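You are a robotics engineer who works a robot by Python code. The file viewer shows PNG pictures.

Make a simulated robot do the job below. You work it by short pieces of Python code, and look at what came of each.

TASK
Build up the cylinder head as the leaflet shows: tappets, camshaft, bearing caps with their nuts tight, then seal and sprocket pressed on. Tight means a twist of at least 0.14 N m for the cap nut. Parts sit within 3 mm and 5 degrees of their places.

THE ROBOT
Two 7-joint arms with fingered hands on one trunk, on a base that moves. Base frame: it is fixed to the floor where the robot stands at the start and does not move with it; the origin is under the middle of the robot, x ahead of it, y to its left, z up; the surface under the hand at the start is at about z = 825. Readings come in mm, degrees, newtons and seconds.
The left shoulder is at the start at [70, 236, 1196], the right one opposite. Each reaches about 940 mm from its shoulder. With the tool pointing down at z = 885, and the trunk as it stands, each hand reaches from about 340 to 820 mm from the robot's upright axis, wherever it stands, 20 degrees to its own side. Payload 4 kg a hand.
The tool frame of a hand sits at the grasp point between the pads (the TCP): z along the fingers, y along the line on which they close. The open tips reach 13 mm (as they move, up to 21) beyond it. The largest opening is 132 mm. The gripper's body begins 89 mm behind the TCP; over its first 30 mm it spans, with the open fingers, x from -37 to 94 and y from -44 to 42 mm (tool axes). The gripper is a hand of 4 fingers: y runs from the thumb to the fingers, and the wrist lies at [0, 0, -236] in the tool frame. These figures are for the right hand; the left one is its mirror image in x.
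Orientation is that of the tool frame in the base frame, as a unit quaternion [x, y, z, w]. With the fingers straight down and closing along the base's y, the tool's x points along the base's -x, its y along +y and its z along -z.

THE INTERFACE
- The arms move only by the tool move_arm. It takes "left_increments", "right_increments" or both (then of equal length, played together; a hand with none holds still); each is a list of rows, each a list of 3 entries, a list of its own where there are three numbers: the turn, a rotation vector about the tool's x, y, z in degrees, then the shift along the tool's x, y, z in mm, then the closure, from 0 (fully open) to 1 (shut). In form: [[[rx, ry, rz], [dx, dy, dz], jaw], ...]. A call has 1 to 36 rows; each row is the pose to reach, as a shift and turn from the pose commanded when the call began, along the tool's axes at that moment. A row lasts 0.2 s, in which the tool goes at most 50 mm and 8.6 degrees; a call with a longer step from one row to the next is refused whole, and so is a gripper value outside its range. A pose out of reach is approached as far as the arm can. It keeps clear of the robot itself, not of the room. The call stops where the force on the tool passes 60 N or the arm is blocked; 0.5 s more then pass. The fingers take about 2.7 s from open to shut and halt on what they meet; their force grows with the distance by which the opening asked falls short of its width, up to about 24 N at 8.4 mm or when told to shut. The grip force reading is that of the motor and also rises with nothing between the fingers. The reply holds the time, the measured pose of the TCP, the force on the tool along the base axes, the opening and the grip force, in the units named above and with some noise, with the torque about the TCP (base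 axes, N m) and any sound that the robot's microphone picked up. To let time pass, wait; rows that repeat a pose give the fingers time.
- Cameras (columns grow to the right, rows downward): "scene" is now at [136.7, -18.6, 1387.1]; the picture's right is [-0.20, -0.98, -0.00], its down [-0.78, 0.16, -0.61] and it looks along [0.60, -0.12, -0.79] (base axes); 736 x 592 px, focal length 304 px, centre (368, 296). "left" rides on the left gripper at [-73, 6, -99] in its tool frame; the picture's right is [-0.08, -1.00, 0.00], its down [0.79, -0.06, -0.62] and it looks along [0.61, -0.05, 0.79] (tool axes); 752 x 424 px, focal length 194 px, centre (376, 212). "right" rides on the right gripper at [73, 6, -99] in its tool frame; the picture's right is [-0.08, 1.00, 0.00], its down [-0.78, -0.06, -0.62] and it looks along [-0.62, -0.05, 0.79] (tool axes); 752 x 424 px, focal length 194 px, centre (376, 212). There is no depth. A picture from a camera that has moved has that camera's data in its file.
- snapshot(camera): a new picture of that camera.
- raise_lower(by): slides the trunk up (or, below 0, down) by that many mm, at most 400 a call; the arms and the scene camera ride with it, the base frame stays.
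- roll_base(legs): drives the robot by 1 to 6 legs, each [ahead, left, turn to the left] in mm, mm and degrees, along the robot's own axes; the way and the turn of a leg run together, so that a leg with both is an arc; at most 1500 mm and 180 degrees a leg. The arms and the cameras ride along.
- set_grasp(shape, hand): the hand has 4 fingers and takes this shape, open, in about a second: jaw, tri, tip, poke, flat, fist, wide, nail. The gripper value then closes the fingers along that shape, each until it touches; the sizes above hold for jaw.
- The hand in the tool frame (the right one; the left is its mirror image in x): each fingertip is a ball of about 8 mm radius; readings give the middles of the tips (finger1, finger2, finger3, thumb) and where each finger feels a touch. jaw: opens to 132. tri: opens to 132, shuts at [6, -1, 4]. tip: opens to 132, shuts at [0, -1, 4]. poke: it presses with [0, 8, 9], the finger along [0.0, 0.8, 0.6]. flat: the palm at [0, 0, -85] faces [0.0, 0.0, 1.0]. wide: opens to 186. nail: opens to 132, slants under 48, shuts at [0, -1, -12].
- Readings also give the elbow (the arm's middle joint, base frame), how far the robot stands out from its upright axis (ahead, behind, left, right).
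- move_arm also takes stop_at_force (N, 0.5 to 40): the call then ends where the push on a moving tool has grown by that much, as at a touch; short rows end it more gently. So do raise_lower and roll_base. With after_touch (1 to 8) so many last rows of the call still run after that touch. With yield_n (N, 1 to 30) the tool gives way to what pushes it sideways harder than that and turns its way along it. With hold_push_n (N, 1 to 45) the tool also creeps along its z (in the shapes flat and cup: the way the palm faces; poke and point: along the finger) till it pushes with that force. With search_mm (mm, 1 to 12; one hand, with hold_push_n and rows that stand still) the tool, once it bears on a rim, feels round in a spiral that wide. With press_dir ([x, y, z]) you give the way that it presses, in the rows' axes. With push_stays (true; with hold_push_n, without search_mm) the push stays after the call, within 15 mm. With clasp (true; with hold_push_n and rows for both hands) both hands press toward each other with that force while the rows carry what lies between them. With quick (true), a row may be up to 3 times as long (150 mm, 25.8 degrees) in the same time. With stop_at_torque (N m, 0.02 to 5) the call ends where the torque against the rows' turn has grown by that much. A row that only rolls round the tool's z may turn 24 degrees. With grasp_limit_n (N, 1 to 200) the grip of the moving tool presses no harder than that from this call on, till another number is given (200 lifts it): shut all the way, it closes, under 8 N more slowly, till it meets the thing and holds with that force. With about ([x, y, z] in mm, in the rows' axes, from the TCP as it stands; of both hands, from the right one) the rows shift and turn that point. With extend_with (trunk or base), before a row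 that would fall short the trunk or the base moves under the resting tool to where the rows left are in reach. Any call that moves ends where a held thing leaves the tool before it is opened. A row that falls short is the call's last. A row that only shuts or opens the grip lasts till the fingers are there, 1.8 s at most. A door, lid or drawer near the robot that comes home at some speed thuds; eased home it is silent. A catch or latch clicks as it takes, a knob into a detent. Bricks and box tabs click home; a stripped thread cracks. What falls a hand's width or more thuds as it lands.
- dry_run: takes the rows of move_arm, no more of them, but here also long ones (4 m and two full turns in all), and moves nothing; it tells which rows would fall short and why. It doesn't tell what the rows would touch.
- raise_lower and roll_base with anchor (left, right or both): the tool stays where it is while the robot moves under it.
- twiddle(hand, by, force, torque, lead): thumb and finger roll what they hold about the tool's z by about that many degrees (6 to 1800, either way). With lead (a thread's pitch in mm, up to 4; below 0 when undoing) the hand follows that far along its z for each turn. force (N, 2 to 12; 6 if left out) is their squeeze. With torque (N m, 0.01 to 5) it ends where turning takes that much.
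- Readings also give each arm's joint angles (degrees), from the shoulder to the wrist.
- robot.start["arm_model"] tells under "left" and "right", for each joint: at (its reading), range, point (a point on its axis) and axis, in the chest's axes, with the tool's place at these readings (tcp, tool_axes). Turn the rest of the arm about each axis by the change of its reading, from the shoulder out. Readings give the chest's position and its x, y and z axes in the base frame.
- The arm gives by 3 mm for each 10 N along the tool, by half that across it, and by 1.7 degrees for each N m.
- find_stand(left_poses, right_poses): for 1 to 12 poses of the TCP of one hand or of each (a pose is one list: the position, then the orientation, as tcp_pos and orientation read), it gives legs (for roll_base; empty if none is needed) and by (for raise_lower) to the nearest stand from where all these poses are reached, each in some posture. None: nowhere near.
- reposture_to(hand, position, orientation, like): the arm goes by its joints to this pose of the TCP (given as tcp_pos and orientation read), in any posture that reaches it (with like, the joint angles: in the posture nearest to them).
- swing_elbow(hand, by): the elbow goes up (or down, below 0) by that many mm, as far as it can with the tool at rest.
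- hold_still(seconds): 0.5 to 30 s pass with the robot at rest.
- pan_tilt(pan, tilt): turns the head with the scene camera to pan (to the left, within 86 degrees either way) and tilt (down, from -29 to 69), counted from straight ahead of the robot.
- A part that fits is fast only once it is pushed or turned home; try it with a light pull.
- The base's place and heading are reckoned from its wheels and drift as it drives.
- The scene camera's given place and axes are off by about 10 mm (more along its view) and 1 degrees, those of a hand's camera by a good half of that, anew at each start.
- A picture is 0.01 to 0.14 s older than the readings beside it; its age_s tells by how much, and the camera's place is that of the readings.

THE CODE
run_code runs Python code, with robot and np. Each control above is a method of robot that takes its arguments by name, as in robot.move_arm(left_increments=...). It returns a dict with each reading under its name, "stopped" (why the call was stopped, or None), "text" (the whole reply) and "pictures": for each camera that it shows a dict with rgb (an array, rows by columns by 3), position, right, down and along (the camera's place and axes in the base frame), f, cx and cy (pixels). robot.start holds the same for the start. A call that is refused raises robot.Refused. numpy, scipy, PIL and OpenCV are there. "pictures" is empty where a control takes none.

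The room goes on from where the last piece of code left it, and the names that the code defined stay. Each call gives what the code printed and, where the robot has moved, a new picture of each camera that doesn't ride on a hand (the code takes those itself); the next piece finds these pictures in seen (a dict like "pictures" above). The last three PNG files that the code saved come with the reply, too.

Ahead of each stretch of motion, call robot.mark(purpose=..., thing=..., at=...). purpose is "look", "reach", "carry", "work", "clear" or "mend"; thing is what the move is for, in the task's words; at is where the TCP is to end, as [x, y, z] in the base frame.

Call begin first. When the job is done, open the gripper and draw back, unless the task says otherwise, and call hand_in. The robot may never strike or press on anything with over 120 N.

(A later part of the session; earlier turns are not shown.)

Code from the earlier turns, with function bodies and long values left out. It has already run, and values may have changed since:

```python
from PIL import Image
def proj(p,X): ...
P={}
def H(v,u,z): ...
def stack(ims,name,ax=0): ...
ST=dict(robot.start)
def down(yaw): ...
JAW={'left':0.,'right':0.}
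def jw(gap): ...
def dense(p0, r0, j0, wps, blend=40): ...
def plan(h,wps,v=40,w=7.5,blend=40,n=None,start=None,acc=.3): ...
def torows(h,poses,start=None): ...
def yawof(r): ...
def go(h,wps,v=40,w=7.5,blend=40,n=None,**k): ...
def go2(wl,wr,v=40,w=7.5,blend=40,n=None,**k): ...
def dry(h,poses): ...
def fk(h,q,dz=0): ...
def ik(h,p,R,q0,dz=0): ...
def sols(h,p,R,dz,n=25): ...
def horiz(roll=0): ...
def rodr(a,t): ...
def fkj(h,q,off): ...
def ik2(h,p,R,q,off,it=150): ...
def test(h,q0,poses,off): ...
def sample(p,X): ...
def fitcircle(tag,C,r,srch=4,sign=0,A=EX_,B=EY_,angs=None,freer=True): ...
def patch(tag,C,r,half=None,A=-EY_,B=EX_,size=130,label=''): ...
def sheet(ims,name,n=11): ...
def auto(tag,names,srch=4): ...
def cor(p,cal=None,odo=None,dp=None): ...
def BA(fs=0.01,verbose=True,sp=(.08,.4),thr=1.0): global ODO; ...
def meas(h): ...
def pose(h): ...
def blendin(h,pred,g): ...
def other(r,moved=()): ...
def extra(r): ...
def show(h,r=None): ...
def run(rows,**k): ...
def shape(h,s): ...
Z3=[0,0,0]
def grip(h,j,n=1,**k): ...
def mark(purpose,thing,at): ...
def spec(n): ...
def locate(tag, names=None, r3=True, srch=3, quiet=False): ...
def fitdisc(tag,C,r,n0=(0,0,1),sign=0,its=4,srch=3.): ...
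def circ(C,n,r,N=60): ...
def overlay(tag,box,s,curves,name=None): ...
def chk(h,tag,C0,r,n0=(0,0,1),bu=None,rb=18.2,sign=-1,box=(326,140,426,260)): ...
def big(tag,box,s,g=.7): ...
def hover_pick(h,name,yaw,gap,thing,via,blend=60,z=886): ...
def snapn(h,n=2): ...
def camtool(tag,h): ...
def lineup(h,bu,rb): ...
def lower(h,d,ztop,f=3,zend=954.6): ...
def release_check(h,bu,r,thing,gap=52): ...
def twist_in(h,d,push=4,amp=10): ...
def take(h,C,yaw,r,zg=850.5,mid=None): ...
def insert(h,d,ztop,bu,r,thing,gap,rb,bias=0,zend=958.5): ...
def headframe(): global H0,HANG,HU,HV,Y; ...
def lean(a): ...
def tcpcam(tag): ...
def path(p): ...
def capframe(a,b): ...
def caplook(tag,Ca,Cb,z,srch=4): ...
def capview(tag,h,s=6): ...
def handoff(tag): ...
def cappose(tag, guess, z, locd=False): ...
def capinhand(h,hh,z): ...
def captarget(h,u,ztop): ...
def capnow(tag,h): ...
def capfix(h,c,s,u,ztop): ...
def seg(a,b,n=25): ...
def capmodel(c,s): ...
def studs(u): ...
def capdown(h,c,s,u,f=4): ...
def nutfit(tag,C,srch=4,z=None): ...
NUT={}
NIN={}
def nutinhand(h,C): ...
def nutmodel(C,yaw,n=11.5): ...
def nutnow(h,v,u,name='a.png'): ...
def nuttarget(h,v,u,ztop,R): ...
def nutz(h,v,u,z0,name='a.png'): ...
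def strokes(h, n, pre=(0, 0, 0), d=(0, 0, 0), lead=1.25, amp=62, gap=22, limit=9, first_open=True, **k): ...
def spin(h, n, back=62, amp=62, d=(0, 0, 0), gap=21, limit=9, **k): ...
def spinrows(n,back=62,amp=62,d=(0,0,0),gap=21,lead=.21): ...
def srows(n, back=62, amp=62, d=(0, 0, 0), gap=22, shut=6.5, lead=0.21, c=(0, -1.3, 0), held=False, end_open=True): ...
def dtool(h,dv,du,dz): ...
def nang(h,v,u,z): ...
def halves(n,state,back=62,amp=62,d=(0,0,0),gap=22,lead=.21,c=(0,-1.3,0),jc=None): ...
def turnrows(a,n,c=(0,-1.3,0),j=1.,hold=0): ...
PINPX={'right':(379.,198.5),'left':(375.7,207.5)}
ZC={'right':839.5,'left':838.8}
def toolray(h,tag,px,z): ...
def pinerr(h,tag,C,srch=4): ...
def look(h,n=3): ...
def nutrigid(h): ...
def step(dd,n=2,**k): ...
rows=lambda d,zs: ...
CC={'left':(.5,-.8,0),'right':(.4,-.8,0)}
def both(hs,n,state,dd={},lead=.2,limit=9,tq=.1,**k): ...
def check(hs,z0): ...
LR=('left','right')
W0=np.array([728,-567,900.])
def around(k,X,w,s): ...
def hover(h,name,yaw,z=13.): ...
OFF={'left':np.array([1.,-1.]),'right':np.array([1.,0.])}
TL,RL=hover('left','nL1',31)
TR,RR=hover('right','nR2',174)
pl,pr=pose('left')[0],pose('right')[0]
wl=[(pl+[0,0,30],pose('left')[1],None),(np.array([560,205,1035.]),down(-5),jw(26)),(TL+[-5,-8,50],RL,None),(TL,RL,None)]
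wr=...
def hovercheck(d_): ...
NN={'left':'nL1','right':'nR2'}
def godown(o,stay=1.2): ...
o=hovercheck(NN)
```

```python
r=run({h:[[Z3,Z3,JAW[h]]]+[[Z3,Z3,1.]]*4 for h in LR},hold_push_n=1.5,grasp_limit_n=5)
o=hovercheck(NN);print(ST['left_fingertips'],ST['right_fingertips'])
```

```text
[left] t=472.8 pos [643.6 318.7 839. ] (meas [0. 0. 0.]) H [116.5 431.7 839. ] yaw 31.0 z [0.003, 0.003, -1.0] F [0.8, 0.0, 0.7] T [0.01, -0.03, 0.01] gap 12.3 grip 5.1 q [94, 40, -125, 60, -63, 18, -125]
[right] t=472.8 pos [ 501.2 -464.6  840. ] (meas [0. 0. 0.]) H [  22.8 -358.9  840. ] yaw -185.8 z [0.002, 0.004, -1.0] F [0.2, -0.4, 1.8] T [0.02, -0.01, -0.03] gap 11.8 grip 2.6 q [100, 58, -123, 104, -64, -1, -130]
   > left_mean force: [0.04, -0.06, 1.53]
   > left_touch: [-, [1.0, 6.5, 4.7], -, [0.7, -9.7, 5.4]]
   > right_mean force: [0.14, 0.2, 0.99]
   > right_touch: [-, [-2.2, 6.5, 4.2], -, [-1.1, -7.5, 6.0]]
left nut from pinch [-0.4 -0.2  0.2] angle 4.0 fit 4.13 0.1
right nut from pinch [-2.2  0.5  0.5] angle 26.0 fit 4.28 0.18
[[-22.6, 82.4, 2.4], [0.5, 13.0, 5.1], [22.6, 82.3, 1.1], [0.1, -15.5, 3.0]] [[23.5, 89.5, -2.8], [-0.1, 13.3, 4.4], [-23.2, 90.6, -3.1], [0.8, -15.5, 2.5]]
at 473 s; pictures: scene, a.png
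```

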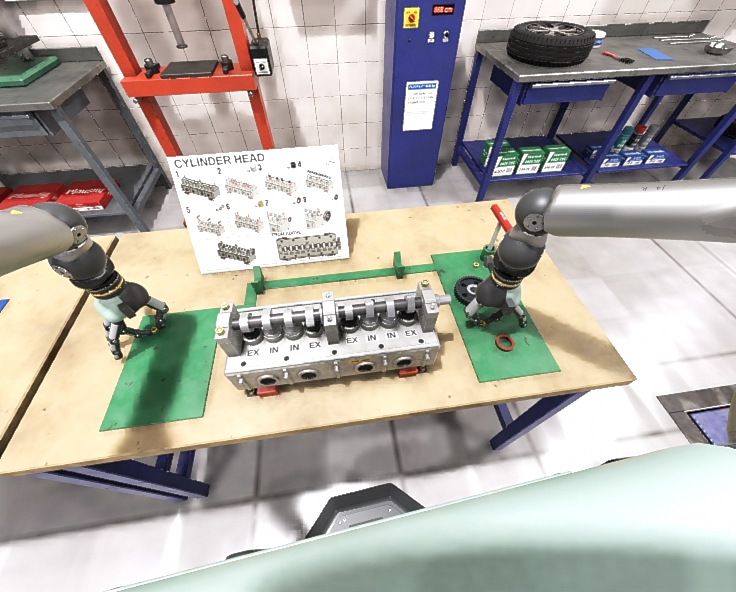

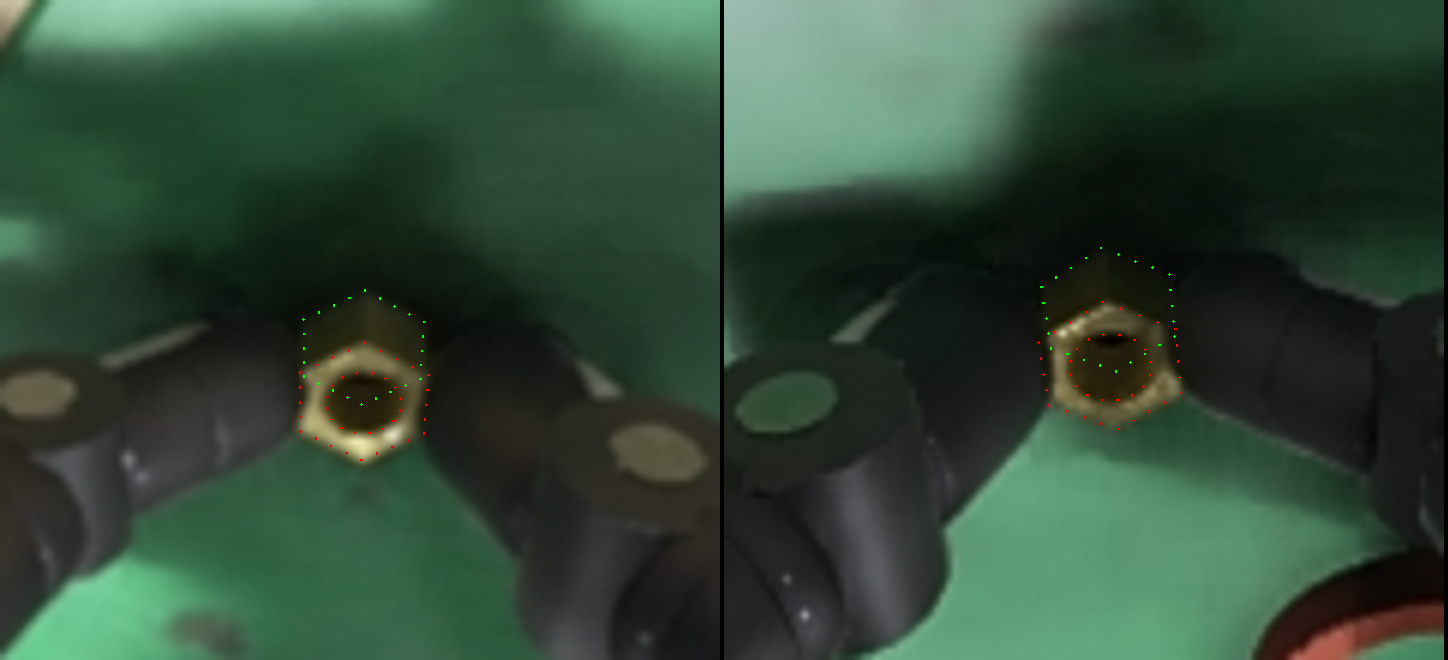

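```python
for h in LR: nutinhand(h,o[h][1])
STUD={'left':(-28.2,0.),'right':(-28.2,-191.3)}
mark('carry','cap nuts',H(-28.2,0,1023))
rows=[[Z3,[0,0,-z],1.] for z in(2,6,13,20)]
r=run({'left':rows,'right':rows})
ims=[]
for h in LR:
    t=look(h);R=pose(h)[1];g=tcpcam(t)+R.apply(NIN[h]['t']);C,a,rr,e=nutfit(t,g,2.5,z=g[2]);print(h,R.inv().apply(C-g),a,rr,e)
    ims.append(overlay(t,(336,160,416,240),7,nutmodel(C,a+30,10)))
stack(ims,'a.png',1)
```

```text
nut top in tool [-0.1 -0.2  1.2] 4.13 0.1
nut top in tool [-3.8  0.3  1.4] 4.27 0.18
[left] t=473.9 pos [643.5 318.6 845.1] (meas [0. 0. 0.]) H [116.4 431.6 845.1] yaw 31.0 z [0.003, 0.003, -1.0] F [-0.1, 0.1, 0.3] T [0.01, -0.01, 0.0] gap 12.3 grip 5.2 q [95, 40, -124, 61, -63, 18, -125]
[right] t=473.9 pos [ 500.5 -463.3  846.8] (meas [0. 0. 0.]) H [  22.  -357.7  846.8] yaw -185.8 z [0.0, 0.002, -1.0] F [-0.5, 0.1, -0.6] T [-0.02, -0.01, 0.03] gap 2.0 grip 0.0 q [100, 58, -123, 105, -65, -1, -130]
   > left_touch: [-, [0.7, 6.8, 4.2], -, [0.2, -7.6, 5.1]]
   > stopped in row 4 (right hand): the held thing left the tool; the commanded pose is now the measured one
   STOPPED stopped in row 4 (right hand): the held thing left the tool; the commanded pose is now the measured one
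left [ 0.1  0.1 -0. ] 4.0 4.163338823273596 0.13252957388802797
right [-1.6 -1.7  0. ] 27.0 3.6360579061505356 0.3181861788782177
at 474 s; pictures: scene, a.png
```

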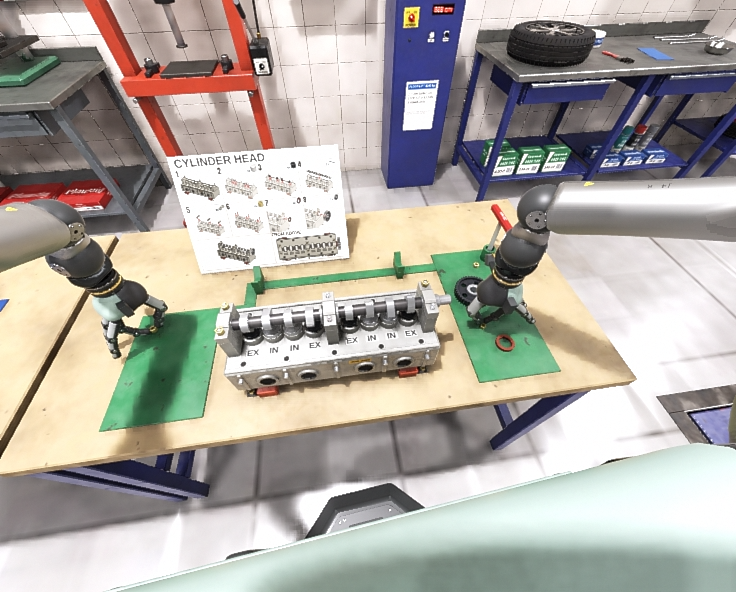

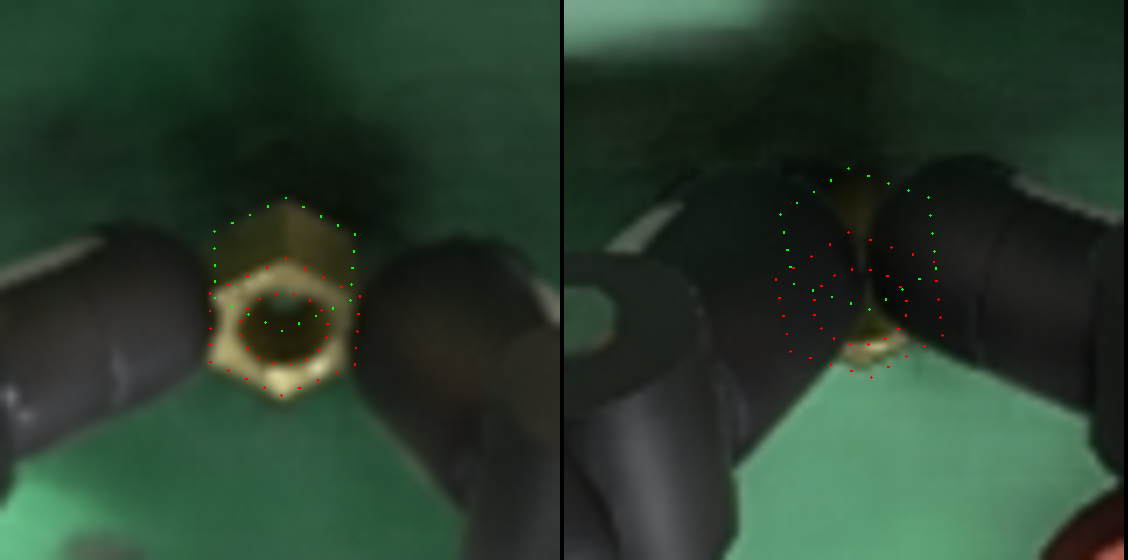

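```python
mark('mend','cap nut',pose('right')[0])
r=grip('right',jw(26))
t=look('right',4);c=cor(P[t]);overlay(t,(316,140,436,250),6,[],'a.png')
R=pose('right')[1];g=NUT['nR2'][0]+R.apply([-4,0,0]);d,C1,a=pinerr('right',t,g);print(C1)
overlay(t,(316,140,436,250),6,nutmodel(C1,a+30,10),'a.png')
```

```text
[right] t=475.2 pos [ 500.2 -464.6  846.2] (meas [-0.3 -1.3 -0.5]) H [  21.8 -359.   846.2] yaw -185.8 z [0.001, 0.003, -1.0] F [1.1, -0.5, -0.1] T [0.01, -0.06, -0.01] gap 22.9 grip 0.2 q [100, 58, -123, 105, -65, -1, -130]
   > left_mean force: [0.03, -0.16, -0.24]
   > left_touch: [-, [0.7, 7.7, 6.2], -, [1.0, -8.0, 5.3]]
   > right_mean force: [-0.03, 0.15, 0.32]
right nut from pinch [-9.  -0.1  6.8] angle 19.0 fit 4.22 0.14
[ 491.7 -463.1  838.3]
at 475 s; pictures: scene, a.png
```

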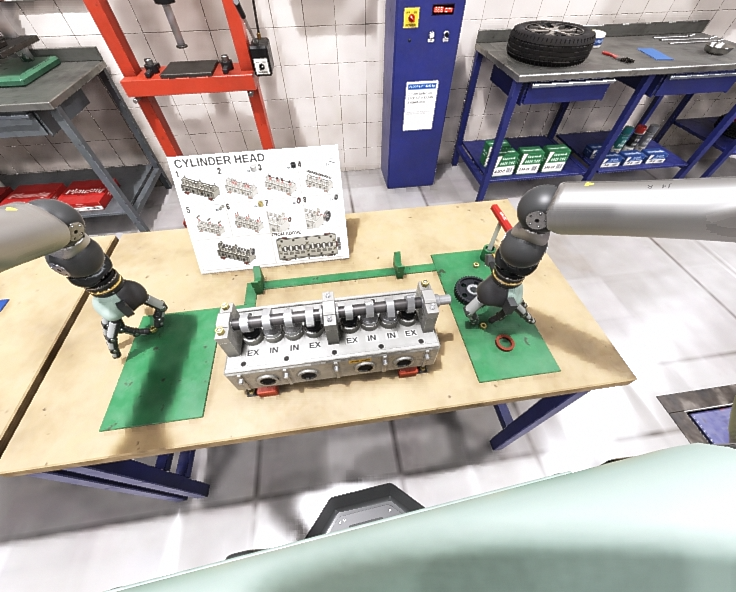

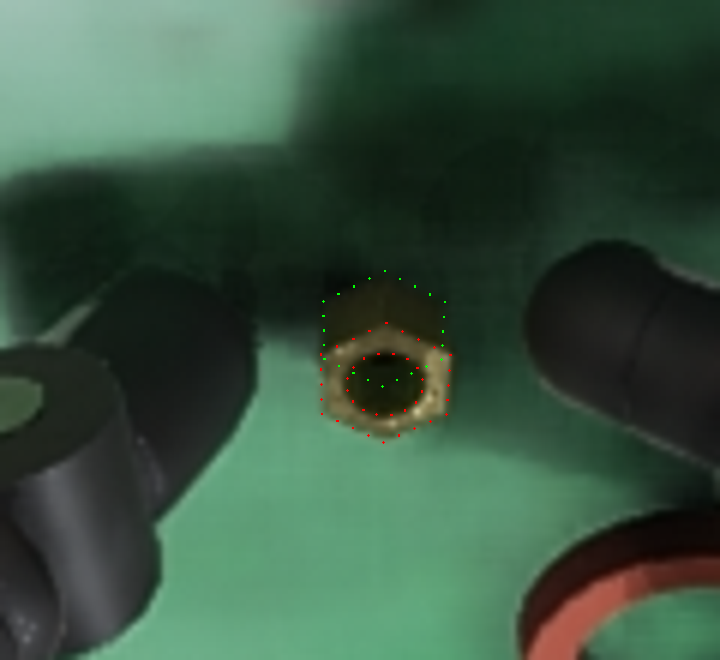

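```python
PINPX['right']=(379.,197.9)
j=jw(26);d=np.array([-9.3,0,5.6])
r=run({'right':[[[0,0,5*f],[d[0]*f,0,d[2]*g_],j] for f,g_ in((.35,.15),(.75,.45),(1,.8),(1,1))]},stop_at_force=3)
NUT['nR2']=(C1,a);o=hovercheck({'right':'nR2'})
```

```text
[right] t=476.9 pos [ 491.9 -463.   839.8] (meas [0. 0. 0.]) H [  13.4 -357.9  839.8] yaw -190.7 z [-0.002, 0.002, -1.0] F [-0.1, -0.1, 0.2] T [-0.04, 0.02, -0.02] gap 24.6 grip 0.1 q [99, 59, -122, 106, -65, -2, -124]
   > left_touch: [-, [0.3, 6.3, 5.0], -, [1.2, -8.8, 4.9]]
   > right_touch: [-, [0.7, 19.6, 14.7], -, -]
   > stopped in row 4 (right hand): the force on the tool changed by as much as was asked; the commanded pose now lies on the row's line, as far along as the tool got
   STOPPED stopped in row 4 (right hand): the force on the tool changed by as much as was asked; the commanded pose now lies on the row's line, as far along as the tool got
right nut from pinch [-0.7  0.2  0.3] angle 19.0 fit 4.25 0.11
at 477 s; pictures: scene, a.png
```

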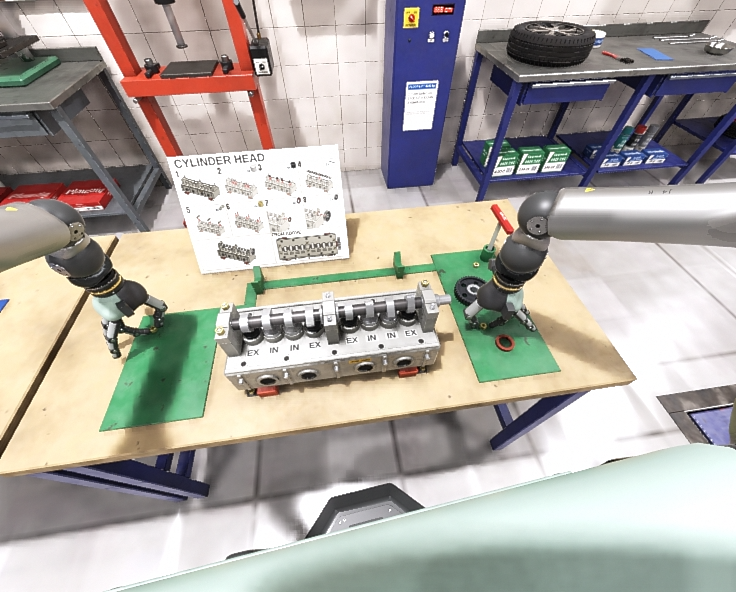

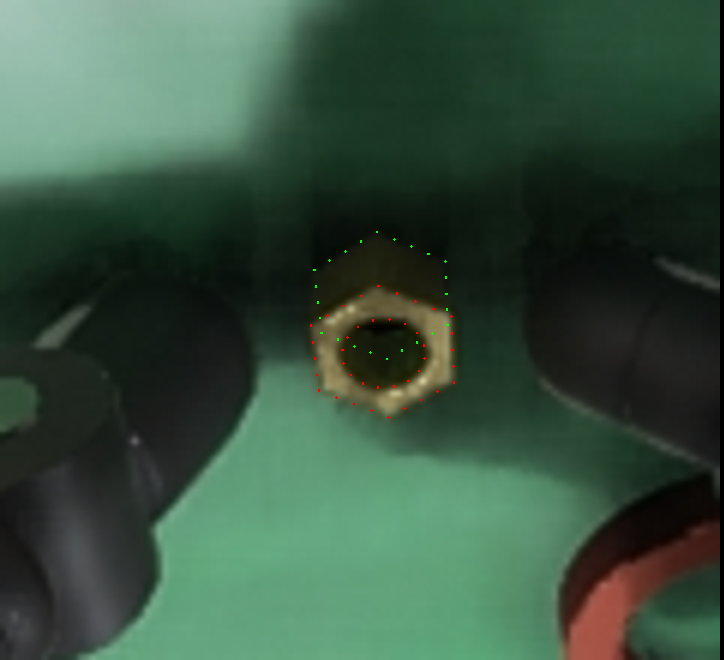

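```python
r=run({'right':[[Z3,[-.8,0,0],j]]+[[Z3,[-.8,0,0],1.]]*3},grasp_limit_n=5)
o=hovercheck({'right':'nR2'});print(ST['right_fingertips'])
if abs(o['right'][0][0])<1.4:
    nutinhand('right',o['right'][1]);mark('carry','cap nuts',H(-28.2,-191.3,1023))
    r=run({'right':[[Z3,[0,0,-z],1.] for z in(1.5,4,8,12)]})
    h='right';t=look(h);R=pose(h)[1];g=tcpcam(t)+R.apply(NIN[h]['t']);C,a,rr,e=nutfit(t,g,2.5,z=g[2]);print(h,R.inv().apply(C-g),a,rr,e)
    overlay(t,(336,160,416,240),7,nutmodel(C,a+30,10),'b.png')
```

```text
[right] t=478.4 pos [ 490.8 -463.9  840. ] (meas [-0.3 -1.   0.2]) H [  12.4 -358.9  840. ] yaw -190.7 z [-0.002, 0.001, -1.0] F [-0.6, 0.1, -0.5] T [0.02, -0.02, 0.05] gap 10.0 grip 4.7 q [99, 59, -122, 106, -65, -2, -124]
   > left_mean force: [-0.1, 0.17, 0.05]
   > left_touch: [-, [1.1, 7.3, 4.7], -, [-0.5, -8.2, 5.3]]
   > right_mean force: [0.1, 0.15, 0.56]
   > right_touch: [-, [0.9, 5.4, 5.5], -, [0.1, -9.4, 5.9]]
right nut from pinch [ 0.3 -1.1  0.5] angle 21.0 fit 4.28 0.18
[[23.5, 93.9, -4.4], [-0.2, 11.5, 5.7], [-23.0, 95.8, -5.9], [-0.2, -15.8, 4.6]]
nut top in tool [-0.6 -1.4  1.1] 4.28 0.18
[right] t=479.6 pos [ 490.  -464.1  852.4] (meas [-0.8 -0.3  0.3]) H [  11.6 -359.2  852.4] yaw -190.7 z [-0.002, 0.002, -1.0] F [-0.2, -0.4, -0.2] T [0.03, 0.03, 0.01] gap 8.8 grip 5.6 q [100, 60, -122, 107, -67, -2, -124]
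   > left_touch: [-, [1.3, 6.8, 5.7], -, [-0.1, -8.4, 5.1]]
   > right_touch: [-, [0.9, 6.2, 6.1], -, [0.0, -9.4, 5.8]]
right [ 0.6  0.3 -0. ] 17.0 4.38419733903839 0.20022804504786965
at 480 s; pictures: scene, a.png, b.png
```

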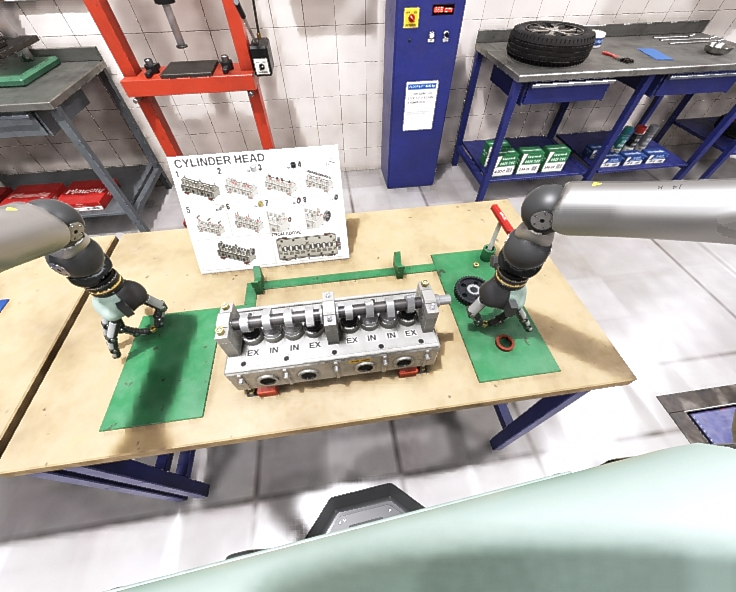

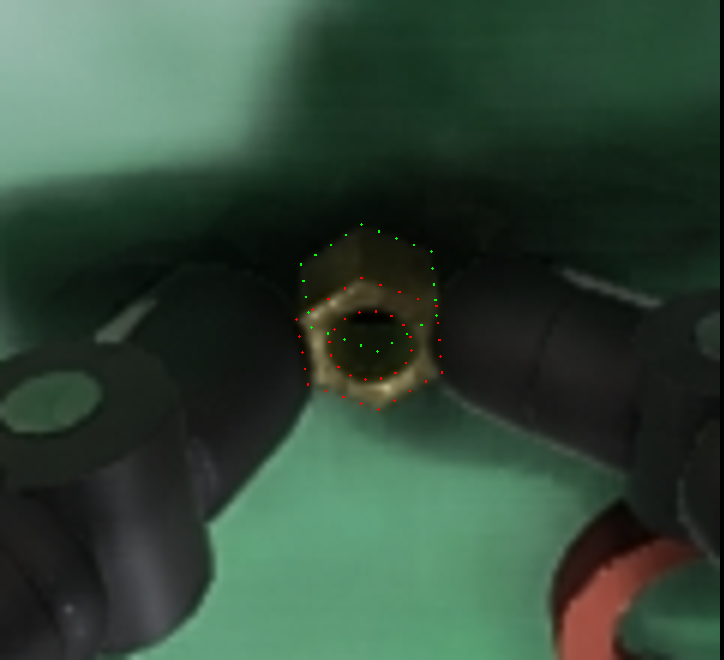

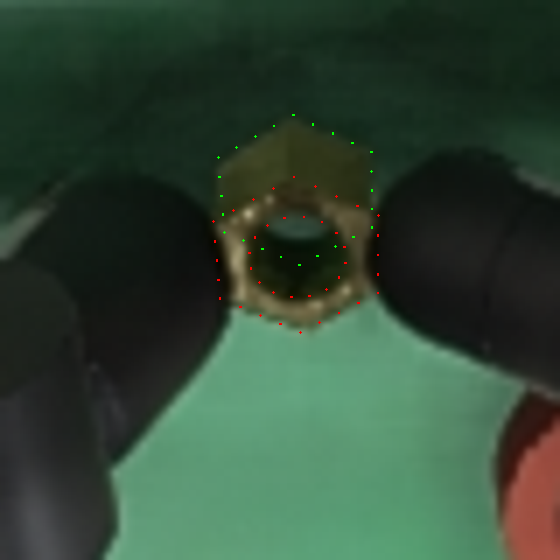

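```python
NIN['right']['t']=NIN['right']['t']+np.array([.6,.3,0]);t1=t
rows=[[Z3,[0,0,-z],1.] for z in(4,12,22,28)]
r=run({'left':rows,'right':rows})
h='right';t=look(h);R=pose(h)[1];g=tcpcam(t)+R.apply(NIN[h]['t']);C,a,rr,e=nutfit(t,g,2.5,z=g[2]);print(h,R.inv().apply(C-g),a,rr,e,ST['right_fingertips'])
stack([Image.fromarray(P[k]['rgb']).crop((346,170,406,230)).resize((600,600),Image.BICUBIC) for k in(t1,t)],'a.png',1)
```

```text
[left] t=480.9 pos [642.7 319.2 873.6] (meas [-0.1 -0.4 -0.2]) H [115.6 432.1 873.6] yaw 31.0 z [0.003, 0.003, -1.0] F [0.4, 0.5, 0.0] T [0.0, 0.0, -0.01] gap 12.3 grip 5.0 q [98, 42, -124, 63, -66, 18, -125]
[right] t=480.9 pos [ 489.7 -463.7  879.9] (meas [-0.3  0.5 -0.4]) H [  11.3 -358.8  879.9] yaw -190.7 z [-0.002, 0.002, -1.0] F [0.2, 0.4, 0.1] T [0.0, 0.0, 0.0] gap 8.8 grip 4.9 q [104, 61, -120, 109, -70, 0, -123]
   > left_touch: [-, [1.6, 7.0, 5.2], -, [-0.1, -8.2, 5.2]]
   > right_touch: [-, [1.2, 5.8, 5.9], -, [0.0, -8.9, 5.8]]
right [-0.5  0.1  0. ] 26.0 4.244310497823383 0.261199306532016 [[23.2, 84.0, 0.6], [0.5, 11.5, 5.5], [-23.4, 90.9, -3.6], [-0.2, -15.8, 4.6]]
at 481 s; pictures: scene, a.png
```

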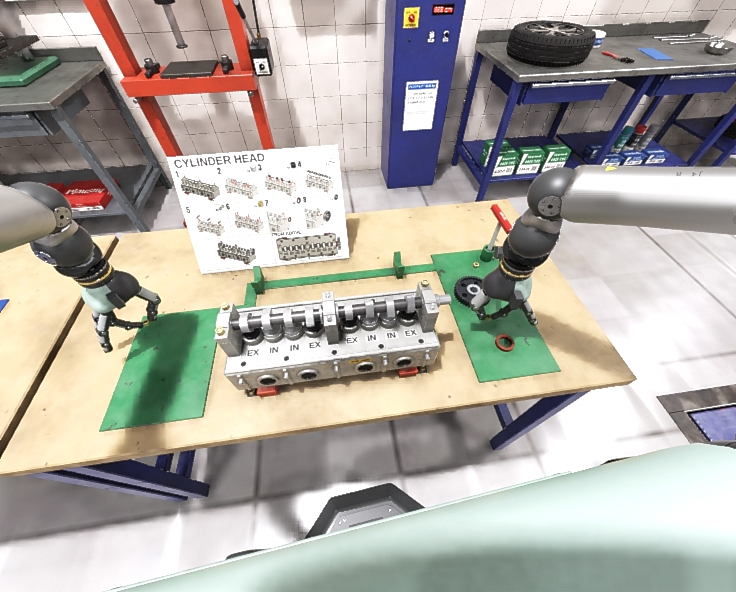

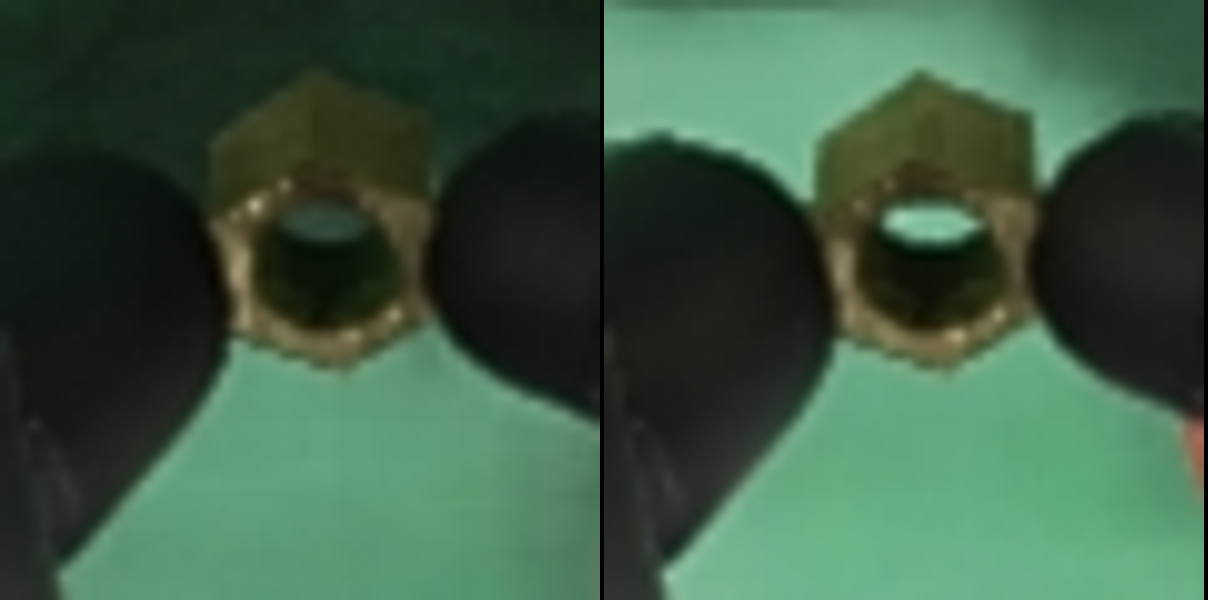

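```python
NIN['right']['t']=NIN['right']['t']+np.array([-.3,0,0])
RL,RR=down(24),down(204.5)
TL=nuttarget('left',*STUD['left'],1022.5,RL);TR=nuttarget('right',*STUD['right'],1022.5,RR)
pl,pr=pose('left')[0],pose('right')[0]
wl=[(pl+[-30,-50,130],down(29),None),(np.array([540,140,1062.]),down(26),None),(TL+[0,25,32],RL,None),(TL,RL,None)]
wr=[(pr+[-5,15,110],down(185),None),(np.array([466,-350,1052.]),down(200),None),(TR+[0,0,18],RR,None),(TR,RR,None)]
mark('carry','cap nuts',TL)
r=go2(wl,wr,v=32,blend=30)
res={h:nutrigid(h) for h in LR}
stack([res[h][1] for h in res],'a.png',1)
```

```text
[left] t=485.6 pos [ 472.4 -103.2 1023.9] (meas [ 0.1 -0.2  0.3]) H [ -28.3   -0.1 1023.9] yaw 24.0 z [0.0, -0.001, -1.0] F [1.8, -0.1, 0.2] T [0.0, 0.0, 0.01] gap 12.2 grip 5.3 q [119, 11, -110, 108, -68, 22, -60]
[right] t=485.6 pos [ 461.2 -296.  1024.2] (meas [-0.2 -1.   0.7]) H [ -27.5 -193.1 1024.2] yaw -155.6 z [0.001, 0.0, -1.0] F [-0.8, -0.6, -0.6] T [0.01, 0.0, 0.01] gap 8.4 grip 2.3 q [127, 39, -121, 124, -69, 19, -123]
   > left_touch: [-, [1.1, 7.2, 5.6], -, [0.0, -8.7, 5.1]]
   > right_touch: [-, [1.6, 6.1, 5.6], -, [0.7, -8.8, 6.7]]
left nut top [ -27.7    0.1 1023.6] to go [-0.5 -0.1]
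right nut top [ -27.5 -190.9 1023.3] to go [-0.7 -0.4]
at 486 s; pictures: scene, a.png
```

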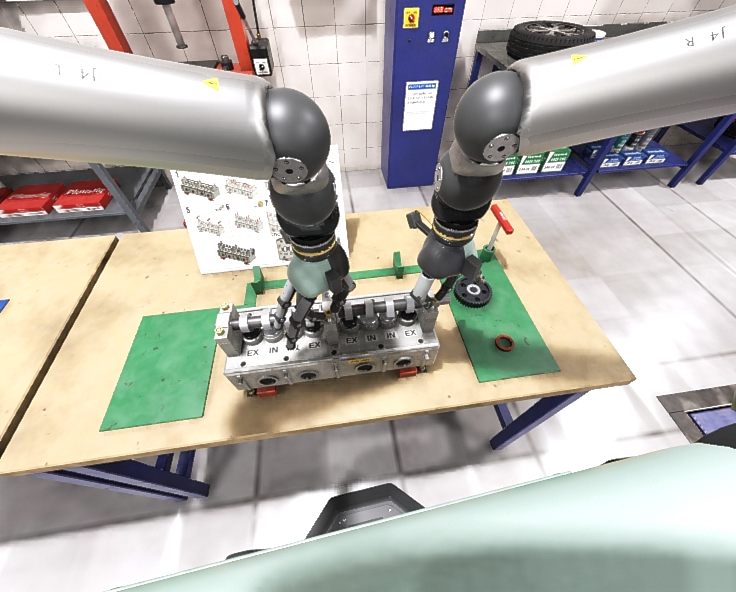

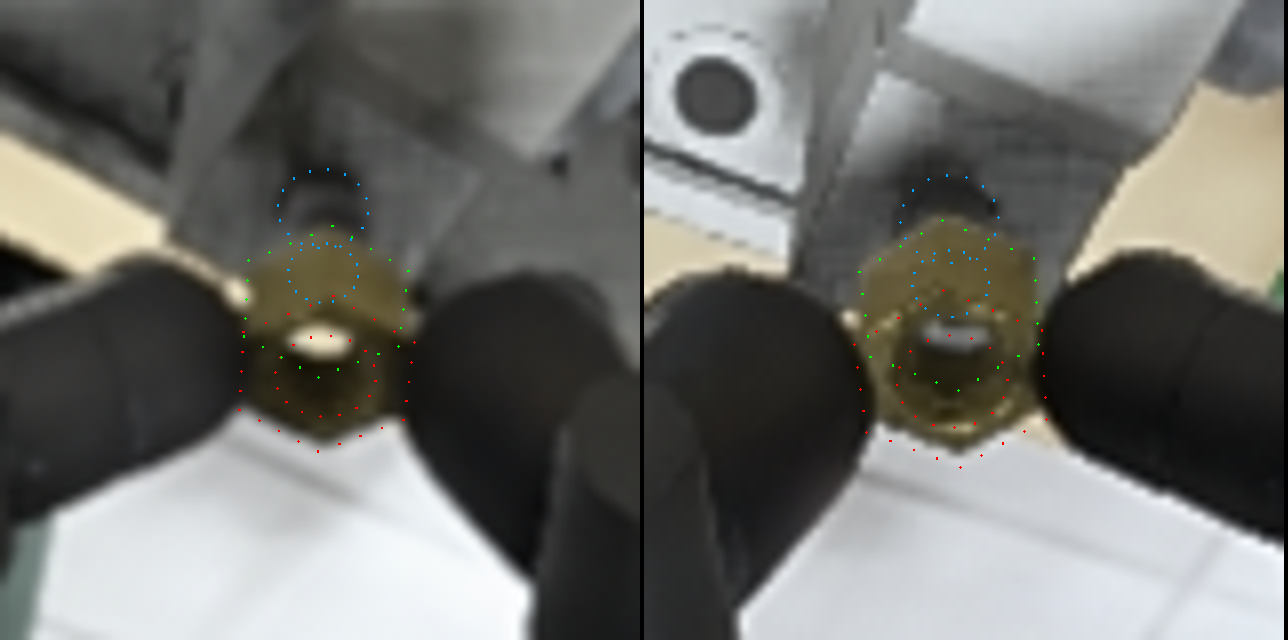

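```python
r=step({'left':(-.5,-.1,-3.6),'right':(-1.1,-.6,-3.3)},3)
res={h:nutrigid(h) for h in LR}
e={h:np.array(STUD[h])-res[h][0][:2] for h in LR};e['right']+=[-.5,-.2];print(e)
if max(np.abs(e[h]).max() for h in LR)<1.6:
    rr_={}
    for h in LR:
        d=dtool(h,e[h][0]*.7,e[h][1]*.7,0);zz=res[h][0][2]-1014.6
        rr_[h]=[[Z3,[d[0],d[1],zz*f],1.] for f in(.08,.25,.45,.65,.85,1)]
    r=run(rr_,stop_at_force=1.8)
    res={h:nutrigid(h) for h in LR}
stack([res[h][1] for h in res],'a.png',1)
```

```text
[left] t=486.5 pos [ 471.8 -103.8 1020.6] (meas [-0.  -0.5  0.3]) H [ -28.8   -0.7 1020.6] yaw 24.0 z [-0.0, -0.003, -1.0] F [0.2, -0.4, 0.8] T [0.0, 0.0, 0.02] gap 12.2 grip 4.8 q [118, 11, -110, 108, -68, 22, -60]
[right] t=486.5 pos [ 460.5 -296.1 1020.7] (meas [ 0.4  0.5 -0.3]) H [ -28.2 -193.2 1020.7] yaw -155.6 z [0.001, 0.0, -1.0] F [-0.3, -0.8, -0.7] T [-0.01, 0.04, -0.01] gap 8.4 grip 3.3 q [127, 39, -122, 125, -68, 19, -123]
   > left_touch: [-, [1.6, 6.2, 5.4], -, [-0.5, -8.3, 3.7]]
   > right_touch: [-, [0.8, 6.0, 6.1], -, [-0.1, -8.7, 5.4]]
left nut top [ -27.8   -1.3 1020.3] to go [-0.4  1.3]
right nut top [ -28.4 -191.2 1019. ] to go [ 0.2 -0.1]
{'left': array([-0.4,  1.3]), 'right': array([-0.3, -0.3])}
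[left] t=488.3 pos [ 472.2 -102.7 1016.9] (meas [0. 0. 0.]) H [ -28.5    0.5 1016.9] yaw 24.0 z [0.003, -0.003, -1.0] F [0.2, -0.5, -0.3] T [0.02, 0.01, -0.01] gap 12.2 grip 5.0 q [118, 11, -110, 108, -68, 21, -60]
[right] t=488.3 pos [ 460.  -296.9 1016.9] (meas [0. 0. 0.]) H [ -28.7 -194.1 1016.9] yaw -155.7 z [0.002, 0.0, -1.0] F [1.5, -0.6, 1.2] T [-0.01, 0.03, -0.01] gap 7.9 grip 2.9 q [126, 39, -122, 125, -68, 18, -123]
   > left_touch: [-, [-0.3, 7.3, 5.3], -, [-1.0, -8.1, 5.0]]
   > right_touch: [-, [1.2, 5.9, 6.6], -, [0.9, -9.5, 6.3]]
   > stopped in row 6 (left hand): the force on the tool changed by as much as was asked; the commanded pose now lies on the row's line, as far along as the tool got
   STOPPED stopped in row 6 (left hand): the force on the tool changed by as much as was asked; the commanded pose now lies on the row's line, as far along as the tool got
left nut top [ -27.6   -0.3 1015.7] to go [-0.6  0.3]
right nut top [ -28.4 -191.5 1015.6] to go [0.2 0.2]
at 488 s; pictures: scene, a.png
```

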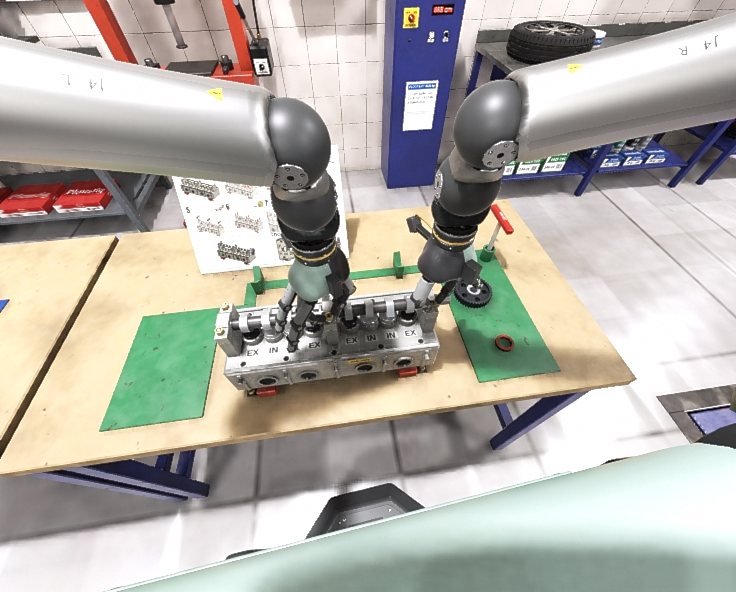

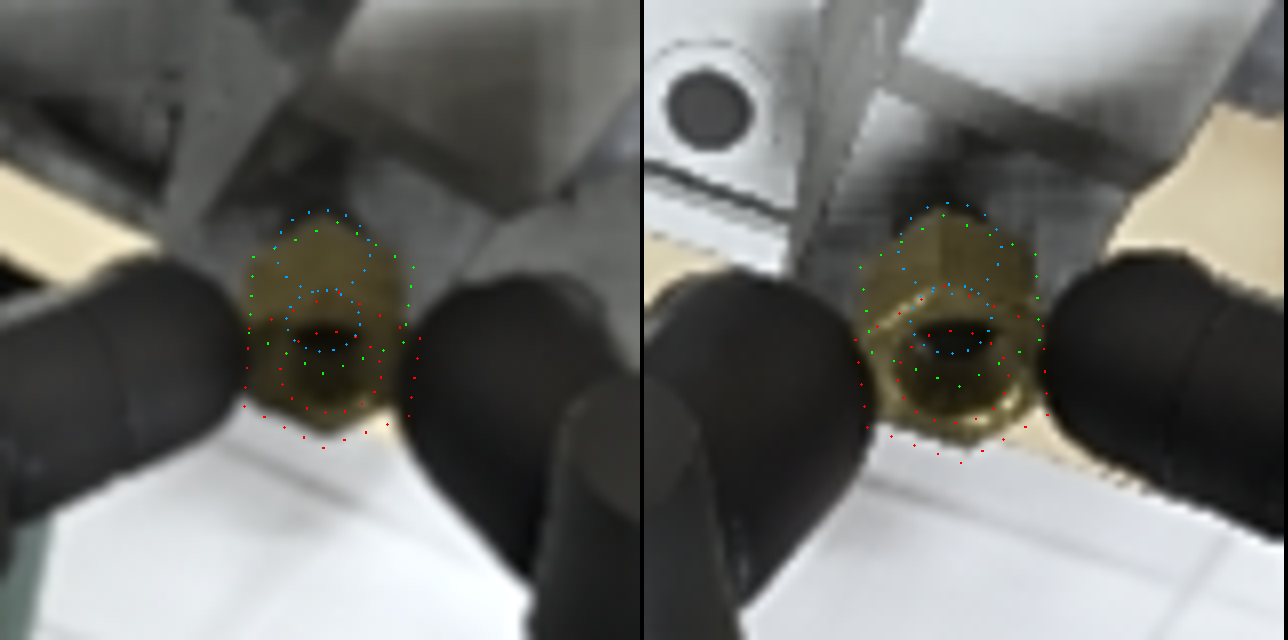

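```python
mark('work','cap nuts',pose('left')[0])
r=run({h:[[Z3,Z3,1.]]*3+turnrows(58,4,CC[h]) for h in LR},hold_push_n=1.5)
res={h:nutrigid(h) for h in LR}
stack([res[h][1] for h in res],'b.png',1)
```

```text
[left] t=490.2 pos [ 472.5 -103.2 1015. ] (meas [0. 0. 0.]) H [ -28.2   -0.  1015. ] yaw -34.0 z [0.001, 0.004, -1.0] F [0.6, 1.4, -0.3] T [0.0, -0.03, 0.02] gap 11.8 grip 4.7 q [122, 9, -115, 109, -61, 24, -116]
[right] t=490.2 pos [ 459.2 -295.7 1015.2] (meas [0. 0. 0.]) H [ -29.5 -193.  1015.2] yaw -213.8 z [-0.001, 0.004, -1.0] F [-0.1, 0.8, 2.3] T [0.02, -0.01, 0.02] gap 7.8 grip 5.0 q [122, 41, -116, 124, -73, 17, -66]
   > left_touch: [-, [-0.7, 6.1, 5.6], -, [0.5, -7.1, 2.6]]
   > right_touch: [-, [-1.0, 4.9, 5.1], -, [-0.2, -8.1, 4.7]]
left nut top [ -28.7   -0.1 1014.6] to go [0.5 0.1]
right nut top [ -28.2 -191.3 1014.4] to go [-0.  0.]
at 490 s; pictures: scene, b.png
```

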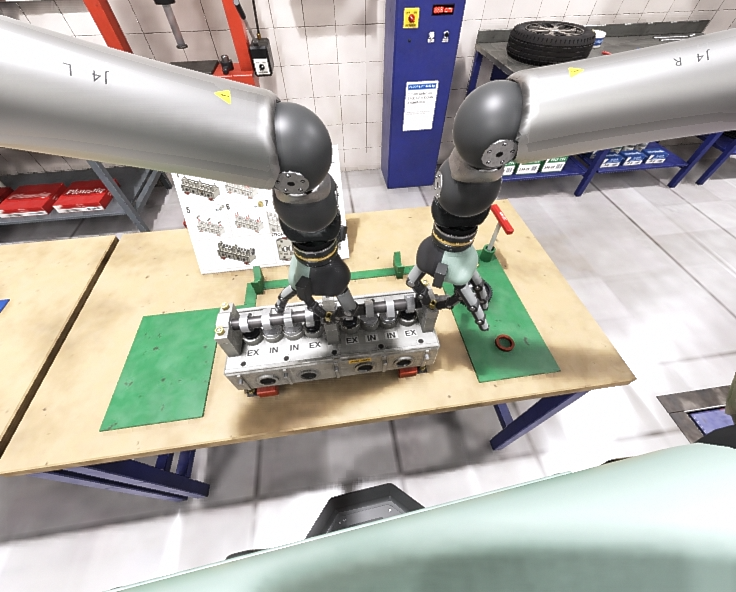

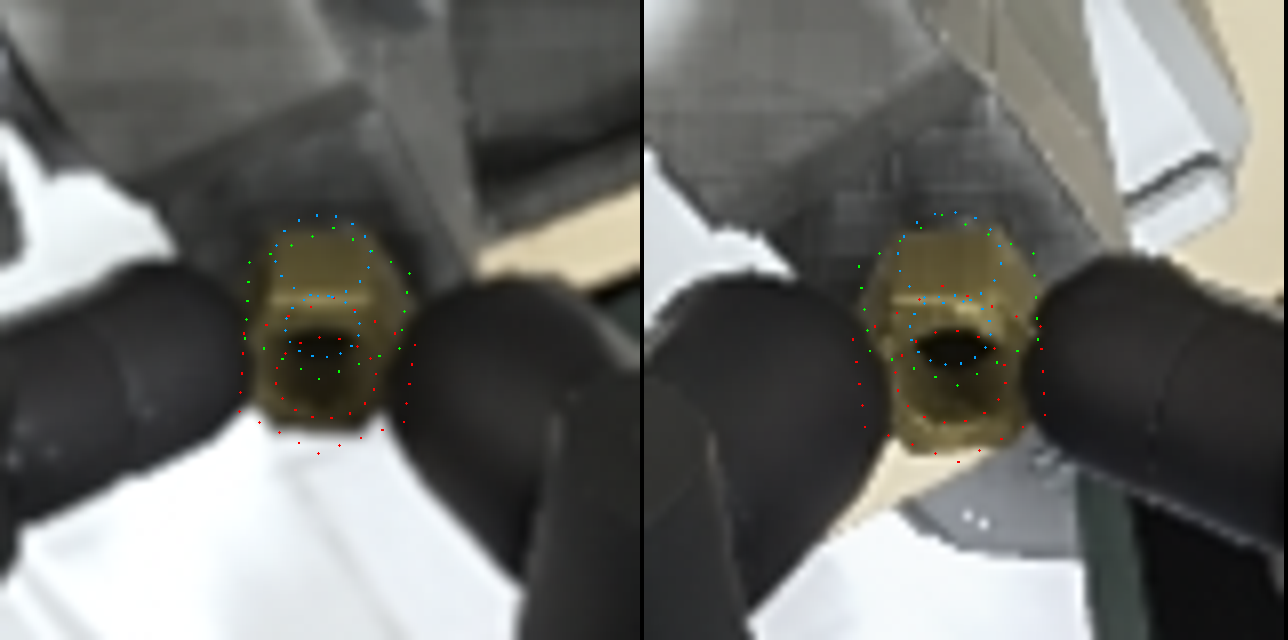

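```python
ZT={'left':1014.,'right':1014.5}
st,r=both(LR,6,'endheld',{'left':(0,0,-.4),'right':(0,0,-.4)},back=60,amp=60,gap=22)
o=check(LR,ZT)
```

```text
[left] t=498.1 pos [ 473.2 -103.8 1014.6] (meas [0. 0. 0.]) H [ -27.4   -0.6 1014.6] yaw -33.8 z [0.002, 0.006, -1.0] F [0.5, 0.5, 0.7] T [0.02, 0.02, 0.02] gap 20.4 grip 0.0 q [122, 9, -116, 109, -61, 24, -115]
[right] t=498.1 pos [ 457.2 -293.6 1015. ] (meas [0. 0. 0.]) H [ -31.7 -191.  1015. ] yaw -213.5 z [0.008, -0.002, -1.0] F [-0.7, -0.2, 0.6] T [0.01, -0.02, 0.0] gap 22.6 grip 0.1 q [122, 41, -116, 125, -73, 16, -65]
nut top [ -28.2    0.1 1013.4] 3.95 0.11 tcp [ -27.7   -0.1 1014.4]
   angle 55.0 tips [[-23.4, 101.5, -12.3], [0.3, 19.7, 6.0], [22.7, 102.4, -11.9], [0.5, -19.8, 3.9]]
nut top [ -29.2 -192.9 1016.2] 4.31 0.33 tcp [ -29.4 -191.8 1013.7]
   angle 37.0 tips [[22.9, 101.8, -10.9], [-0.5, 19.9, 5.4], [-22.5, 100.1, -10.2], [-0.5, -20.8, 3.6]]
at 498 s; pictures: scene, a.png
```

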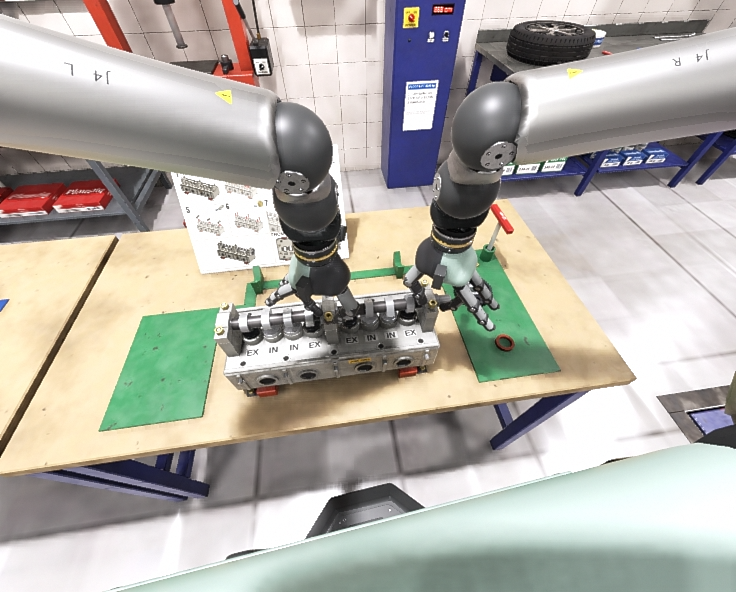

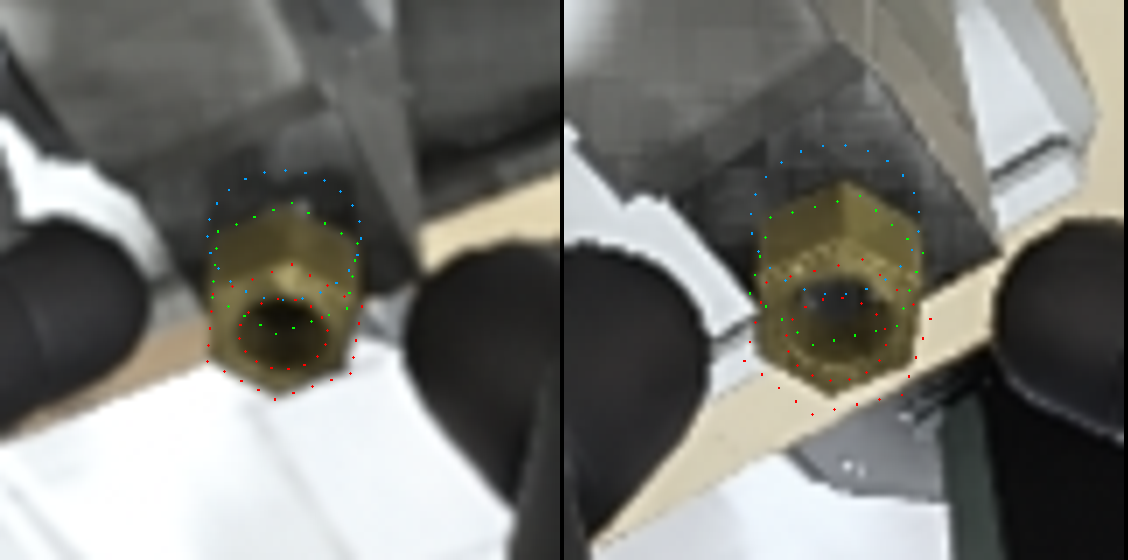

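```python
ZT['right']=1013.8
st,r=both(LR,7,'end',{'left':(-.4,0,-.3),'right':(1.2,0,-.3)},back=60,amp=60,gap=22)
if not r['stopped']: st,r=both(LR,7,st,back=60,amp=60,gap=22,lead=.15)
ZT={'left':1012.,'right':1012.5};o=check(LR,ZT);print(st)
```

```text
[left] t=506.3 pos [ 470.5 -101.8 1012.5] (meas [0. 0. 0.]) H [ -30.3    1.3 1012.5] yaw 26.1 z [0.0, -0.002, -1.0] F [-1.5, -1.4, 0.5] T [0.0, 0.01, 0.01] gap 12.7 grip 8.8 q [116, 12, -108, 108, -70, 20, -58]
[right] t=506.3 pos [ 459.9 -295.5 1014.3] (meas [0. 0. 0.]) H [ -28.9 -192.7 1014.3] yaw -153.8 z [0.003, 0.003, -1.0] F [0.3, -0.5, -0.6] T [-0.02, -0.01, -0.01] gap 10.4 grip 8.4 q [125, 39, -121, 125, -69, 17, -125]
   > left_touch: [-, [-1.8, 5.7, 3.9], -, [0.7, -9.5, 3.0]]
   > right_touch: [-, [-1.0, 6.0, 5.2], -, [0.7, -7.1, 3.6]]
[left] t=513.8 pos [ 472.2 -103.1 1012.1] (meas [0. 0. 0.]) H [ -28.5    0.1 1012.1] yaw -34.2 z [0.001, 0.002, -1.0] F [0.7, 0.5, -0.8] T [-0.01, 0.03, -0.01] gap 21.6 grip 0.0 q [121, 10, -115, 109, -62, 23, -116]
[right] t=513.8 pos [ 459.7 -294.6 1011.7] (meas [0. 0. 0.]) H [ -29.1 -191.8 1011.7] yaw -213.6 z [0.001, -0.002, -1.0] F [-0.6, -0.2, 0.2] T [0.0, 0.0, 0.0] gap 21.1 grip 0.1 q [122, 40, -117, 124, -72, 17, -65]
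nut top [ -28.8   -1.2 1014.8] 4.33 0.31 tcp [ -28.     0.7 1012.9]
   angle 36.0 tips [[-22.7, 102.6, -11.9], [0.1, 17.4, 5.0], [22.6, 98.3, -7.8], [0.4, -21.8, 3.8]]
nut top [ -28.4 -191.6 1012.7] 3.99 0.21 tcp [ -27.4 -191.5 1012.1]
   angle 32.0 tips [[22.8, 99.8, -9.7], [0.4, 17.7, 4.8], [-23.3, 102.0, -11.5], [0.3, -20.3, 3.9]]
end
at 514 s; pictures: scene, a.png
```

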